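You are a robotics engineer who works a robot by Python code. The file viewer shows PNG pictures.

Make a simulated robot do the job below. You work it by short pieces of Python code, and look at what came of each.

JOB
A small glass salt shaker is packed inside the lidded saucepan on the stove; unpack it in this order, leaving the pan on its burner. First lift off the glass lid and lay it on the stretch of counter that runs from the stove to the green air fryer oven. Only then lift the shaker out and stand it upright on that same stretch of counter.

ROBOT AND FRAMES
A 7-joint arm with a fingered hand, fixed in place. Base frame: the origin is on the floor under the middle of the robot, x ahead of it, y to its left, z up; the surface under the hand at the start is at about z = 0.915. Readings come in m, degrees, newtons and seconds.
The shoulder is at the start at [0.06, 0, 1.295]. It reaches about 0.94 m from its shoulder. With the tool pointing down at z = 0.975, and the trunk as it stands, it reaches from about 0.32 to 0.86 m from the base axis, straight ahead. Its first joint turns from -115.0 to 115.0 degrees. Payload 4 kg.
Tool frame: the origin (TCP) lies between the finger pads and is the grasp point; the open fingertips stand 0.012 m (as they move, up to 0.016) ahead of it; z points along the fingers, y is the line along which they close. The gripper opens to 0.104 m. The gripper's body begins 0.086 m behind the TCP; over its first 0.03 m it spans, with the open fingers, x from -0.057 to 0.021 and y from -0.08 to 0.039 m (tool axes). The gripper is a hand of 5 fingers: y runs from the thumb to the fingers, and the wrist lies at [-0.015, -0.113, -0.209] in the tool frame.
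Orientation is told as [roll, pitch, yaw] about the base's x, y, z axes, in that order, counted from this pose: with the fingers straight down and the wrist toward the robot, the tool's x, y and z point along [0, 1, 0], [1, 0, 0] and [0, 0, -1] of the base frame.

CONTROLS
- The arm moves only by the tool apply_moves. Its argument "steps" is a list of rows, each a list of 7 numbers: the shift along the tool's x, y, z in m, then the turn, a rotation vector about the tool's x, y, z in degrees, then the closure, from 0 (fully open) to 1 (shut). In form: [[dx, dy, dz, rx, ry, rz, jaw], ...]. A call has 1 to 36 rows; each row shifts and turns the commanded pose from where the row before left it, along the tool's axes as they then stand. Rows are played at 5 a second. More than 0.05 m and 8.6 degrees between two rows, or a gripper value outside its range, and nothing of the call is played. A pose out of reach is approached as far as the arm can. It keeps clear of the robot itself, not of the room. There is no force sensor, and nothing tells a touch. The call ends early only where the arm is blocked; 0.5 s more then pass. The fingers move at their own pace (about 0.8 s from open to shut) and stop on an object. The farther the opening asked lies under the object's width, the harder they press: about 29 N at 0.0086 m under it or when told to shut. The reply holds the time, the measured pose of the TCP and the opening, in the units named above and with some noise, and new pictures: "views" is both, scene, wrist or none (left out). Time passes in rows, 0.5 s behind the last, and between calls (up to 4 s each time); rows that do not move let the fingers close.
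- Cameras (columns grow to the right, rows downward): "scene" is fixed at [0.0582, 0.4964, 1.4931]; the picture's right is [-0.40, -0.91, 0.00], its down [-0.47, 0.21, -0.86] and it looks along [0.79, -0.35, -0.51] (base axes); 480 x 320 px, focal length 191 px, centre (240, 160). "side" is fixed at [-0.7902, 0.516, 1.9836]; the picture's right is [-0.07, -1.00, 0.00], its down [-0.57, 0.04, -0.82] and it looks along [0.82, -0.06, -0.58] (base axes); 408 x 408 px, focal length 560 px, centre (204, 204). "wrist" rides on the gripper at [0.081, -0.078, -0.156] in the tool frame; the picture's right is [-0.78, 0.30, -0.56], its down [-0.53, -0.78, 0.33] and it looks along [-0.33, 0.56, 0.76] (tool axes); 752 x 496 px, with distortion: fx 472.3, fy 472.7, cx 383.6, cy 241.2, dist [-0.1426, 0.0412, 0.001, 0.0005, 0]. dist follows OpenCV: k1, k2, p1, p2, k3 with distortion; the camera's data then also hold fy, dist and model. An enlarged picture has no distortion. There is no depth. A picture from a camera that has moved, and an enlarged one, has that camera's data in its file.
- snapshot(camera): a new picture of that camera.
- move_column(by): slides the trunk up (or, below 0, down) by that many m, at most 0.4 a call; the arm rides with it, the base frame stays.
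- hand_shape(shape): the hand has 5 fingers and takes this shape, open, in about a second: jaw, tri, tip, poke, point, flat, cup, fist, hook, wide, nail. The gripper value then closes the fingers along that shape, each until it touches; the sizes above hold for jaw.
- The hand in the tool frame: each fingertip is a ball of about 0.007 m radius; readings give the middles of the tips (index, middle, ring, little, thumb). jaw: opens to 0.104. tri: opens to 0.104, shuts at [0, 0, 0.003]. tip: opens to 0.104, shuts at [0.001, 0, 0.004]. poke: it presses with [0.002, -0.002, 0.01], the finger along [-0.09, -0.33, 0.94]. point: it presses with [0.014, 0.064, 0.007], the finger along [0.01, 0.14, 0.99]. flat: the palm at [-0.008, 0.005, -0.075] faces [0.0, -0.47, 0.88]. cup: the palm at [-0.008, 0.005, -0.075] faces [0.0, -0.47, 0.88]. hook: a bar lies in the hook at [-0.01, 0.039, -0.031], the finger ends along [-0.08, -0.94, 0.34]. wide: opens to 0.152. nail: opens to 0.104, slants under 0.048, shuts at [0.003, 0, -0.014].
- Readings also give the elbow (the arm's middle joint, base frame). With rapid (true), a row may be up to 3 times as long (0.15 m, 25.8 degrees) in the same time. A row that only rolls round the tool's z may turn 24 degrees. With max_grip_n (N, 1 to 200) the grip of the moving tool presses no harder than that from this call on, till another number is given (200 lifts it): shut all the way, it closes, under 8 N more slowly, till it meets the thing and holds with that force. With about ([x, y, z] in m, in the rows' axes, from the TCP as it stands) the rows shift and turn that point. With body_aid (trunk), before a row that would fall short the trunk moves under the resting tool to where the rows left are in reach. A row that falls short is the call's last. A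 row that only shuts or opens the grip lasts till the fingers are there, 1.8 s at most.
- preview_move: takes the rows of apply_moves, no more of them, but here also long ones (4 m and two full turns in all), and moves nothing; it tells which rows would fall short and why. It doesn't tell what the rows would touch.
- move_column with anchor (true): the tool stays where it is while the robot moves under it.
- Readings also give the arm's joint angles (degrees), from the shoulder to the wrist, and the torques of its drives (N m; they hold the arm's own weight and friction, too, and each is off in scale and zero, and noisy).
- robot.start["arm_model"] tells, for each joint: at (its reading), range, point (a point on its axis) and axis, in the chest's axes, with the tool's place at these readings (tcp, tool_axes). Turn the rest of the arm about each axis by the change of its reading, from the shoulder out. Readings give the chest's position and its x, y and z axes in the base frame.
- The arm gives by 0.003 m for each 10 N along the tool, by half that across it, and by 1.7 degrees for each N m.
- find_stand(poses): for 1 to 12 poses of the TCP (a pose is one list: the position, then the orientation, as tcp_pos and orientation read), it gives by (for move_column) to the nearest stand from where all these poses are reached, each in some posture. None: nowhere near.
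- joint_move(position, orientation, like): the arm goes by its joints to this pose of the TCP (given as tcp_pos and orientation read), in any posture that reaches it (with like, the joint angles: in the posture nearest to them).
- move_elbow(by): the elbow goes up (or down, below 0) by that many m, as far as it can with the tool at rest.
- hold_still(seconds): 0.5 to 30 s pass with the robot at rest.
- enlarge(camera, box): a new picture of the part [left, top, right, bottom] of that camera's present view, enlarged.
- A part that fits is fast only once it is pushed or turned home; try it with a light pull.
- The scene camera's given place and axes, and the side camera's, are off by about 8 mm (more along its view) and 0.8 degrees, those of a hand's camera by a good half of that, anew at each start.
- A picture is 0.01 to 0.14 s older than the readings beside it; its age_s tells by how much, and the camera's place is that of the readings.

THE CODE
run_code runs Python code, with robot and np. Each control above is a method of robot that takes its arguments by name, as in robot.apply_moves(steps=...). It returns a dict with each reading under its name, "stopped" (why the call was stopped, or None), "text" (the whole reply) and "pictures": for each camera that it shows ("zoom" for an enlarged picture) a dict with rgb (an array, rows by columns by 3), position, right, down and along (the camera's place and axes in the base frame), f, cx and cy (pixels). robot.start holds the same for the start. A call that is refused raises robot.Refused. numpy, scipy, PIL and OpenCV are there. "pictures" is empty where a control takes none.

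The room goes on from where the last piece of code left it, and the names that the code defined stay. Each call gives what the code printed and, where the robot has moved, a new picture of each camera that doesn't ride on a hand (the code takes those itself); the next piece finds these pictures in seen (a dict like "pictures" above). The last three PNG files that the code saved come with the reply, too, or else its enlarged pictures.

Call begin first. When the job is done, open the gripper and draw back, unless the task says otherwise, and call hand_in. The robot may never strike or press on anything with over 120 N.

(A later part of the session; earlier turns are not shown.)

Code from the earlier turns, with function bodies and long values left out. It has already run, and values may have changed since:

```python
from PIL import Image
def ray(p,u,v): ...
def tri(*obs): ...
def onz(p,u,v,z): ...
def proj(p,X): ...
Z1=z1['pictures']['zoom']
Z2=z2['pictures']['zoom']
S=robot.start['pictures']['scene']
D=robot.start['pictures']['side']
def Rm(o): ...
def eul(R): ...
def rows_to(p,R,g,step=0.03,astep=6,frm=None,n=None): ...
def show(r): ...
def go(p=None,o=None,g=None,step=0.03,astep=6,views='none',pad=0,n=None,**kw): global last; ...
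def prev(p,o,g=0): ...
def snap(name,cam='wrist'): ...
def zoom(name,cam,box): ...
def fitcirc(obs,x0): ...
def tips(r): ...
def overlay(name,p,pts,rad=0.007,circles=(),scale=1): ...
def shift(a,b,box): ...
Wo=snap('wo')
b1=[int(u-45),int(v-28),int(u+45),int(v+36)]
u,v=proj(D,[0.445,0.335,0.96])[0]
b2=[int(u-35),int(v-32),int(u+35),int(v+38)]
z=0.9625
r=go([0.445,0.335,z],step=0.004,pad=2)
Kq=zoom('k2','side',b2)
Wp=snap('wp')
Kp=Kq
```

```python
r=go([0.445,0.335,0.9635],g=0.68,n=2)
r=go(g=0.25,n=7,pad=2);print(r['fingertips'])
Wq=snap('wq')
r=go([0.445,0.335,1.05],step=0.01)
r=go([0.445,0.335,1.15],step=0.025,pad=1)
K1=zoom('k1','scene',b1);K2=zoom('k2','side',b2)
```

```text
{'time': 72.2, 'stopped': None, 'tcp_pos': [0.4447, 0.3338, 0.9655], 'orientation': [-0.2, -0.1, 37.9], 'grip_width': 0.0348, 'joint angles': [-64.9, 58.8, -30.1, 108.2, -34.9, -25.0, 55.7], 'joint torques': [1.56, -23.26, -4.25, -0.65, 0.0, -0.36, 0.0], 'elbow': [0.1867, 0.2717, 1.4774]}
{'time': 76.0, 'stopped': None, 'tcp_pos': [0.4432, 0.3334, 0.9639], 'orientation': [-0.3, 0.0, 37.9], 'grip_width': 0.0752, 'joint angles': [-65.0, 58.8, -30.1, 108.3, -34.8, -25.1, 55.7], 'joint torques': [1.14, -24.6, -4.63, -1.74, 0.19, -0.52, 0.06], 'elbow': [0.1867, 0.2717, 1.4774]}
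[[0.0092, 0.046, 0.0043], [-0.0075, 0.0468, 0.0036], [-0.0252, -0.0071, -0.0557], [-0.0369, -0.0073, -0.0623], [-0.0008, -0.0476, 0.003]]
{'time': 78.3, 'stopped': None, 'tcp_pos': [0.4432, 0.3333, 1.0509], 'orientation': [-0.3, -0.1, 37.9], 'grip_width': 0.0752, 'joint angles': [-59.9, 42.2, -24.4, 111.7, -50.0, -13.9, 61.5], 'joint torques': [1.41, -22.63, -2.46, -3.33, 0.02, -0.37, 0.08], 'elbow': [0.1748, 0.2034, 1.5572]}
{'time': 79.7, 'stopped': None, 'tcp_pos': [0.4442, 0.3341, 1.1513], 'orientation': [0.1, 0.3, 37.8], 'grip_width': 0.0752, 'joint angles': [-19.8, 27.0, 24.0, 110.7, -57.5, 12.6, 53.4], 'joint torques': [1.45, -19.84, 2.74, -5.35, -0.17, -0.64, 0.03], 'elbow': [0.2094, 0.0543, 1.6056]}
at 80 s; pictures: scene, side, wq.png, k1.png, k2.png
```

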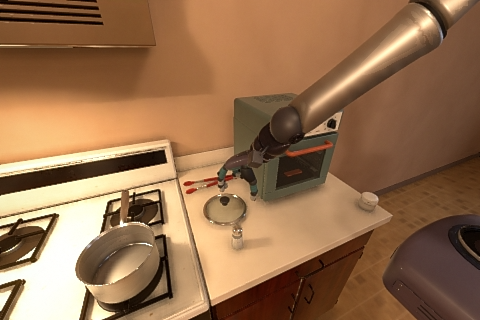

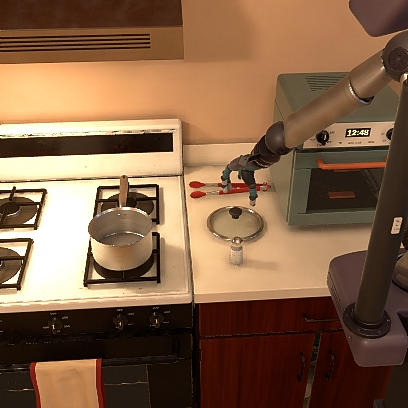

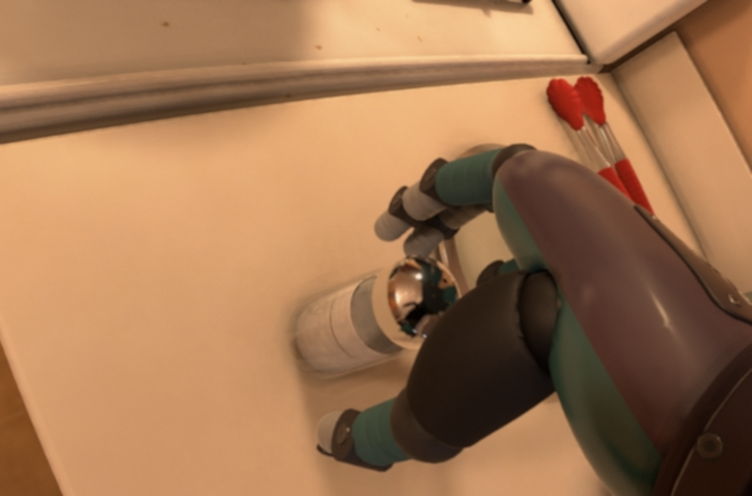

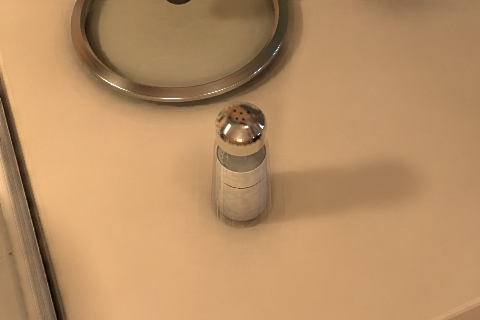

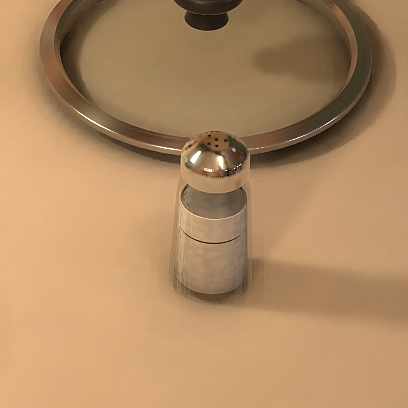

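```python
r=go([0.44,0.30,1.25],[0,0,20],g=0.0,pad=2)
robot.hold_still(seconds=2)
F1=zoom('f1','scene',[60,180,200,320]);F2=zoom('f2','side',[70,165,190,285])
Image.fromarray(np.hstack([Z2['rgb'],F2['rgb']])).save('f2.png')
print('pan handle shift px',shift(Z2,F2,(160,28,205,110)),shift(Z1,F1,(210,18,245,80)))
F3=zoom('f3','side',[170,160,320,310])
```

```text
{'time': 81.1, 'stopped': None, 'tcp_pos': [0.4362, 0.2991, 1.2505], 'orientation': [0.1, 0.0, 20.0], 'grip_width': 0.0978, 'joint angles': [-15.3, 12.5, 29.7, 109.7, -40.9, 30.3, 53.1], 'joint torques': [1.04, -14.7, 1.33, -7.4, -0.33, -0.47, 0.04], 'elbow': [0.1328, 0.0195, 1.6372]}
pan handle shift px [-0.    0.01] [-0.01  0.  ]
at 84 s; pictures: scene, side, f1.png, f2.png, f3.png
```

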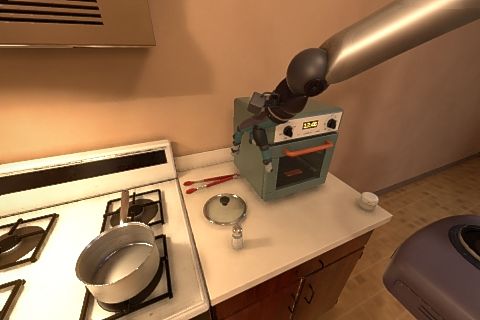

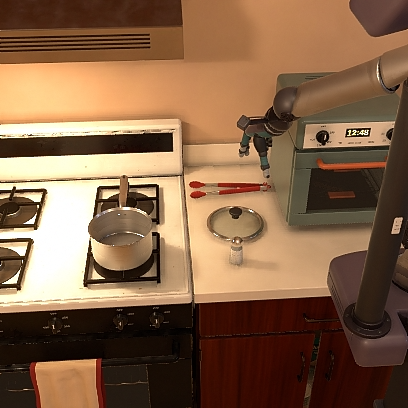

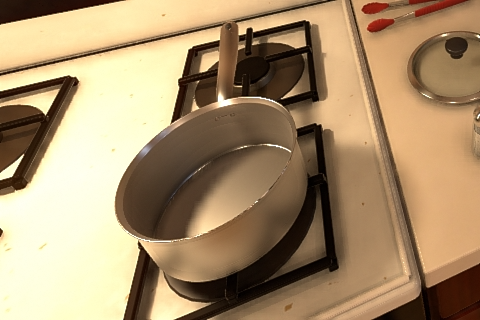

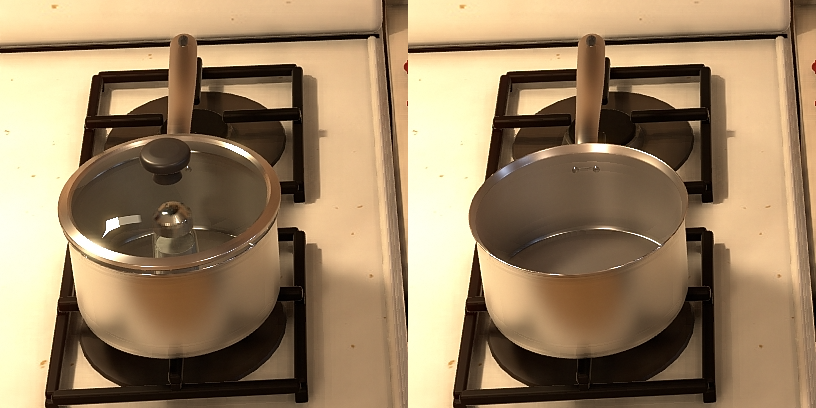

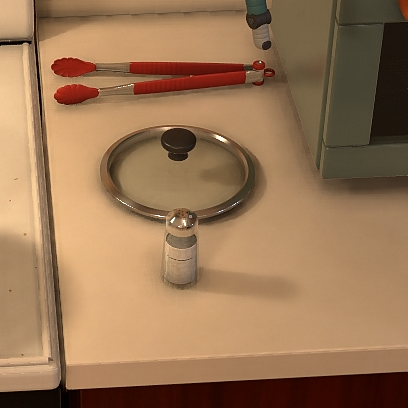

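Request:
hand_in()

```text
Handed in.
```

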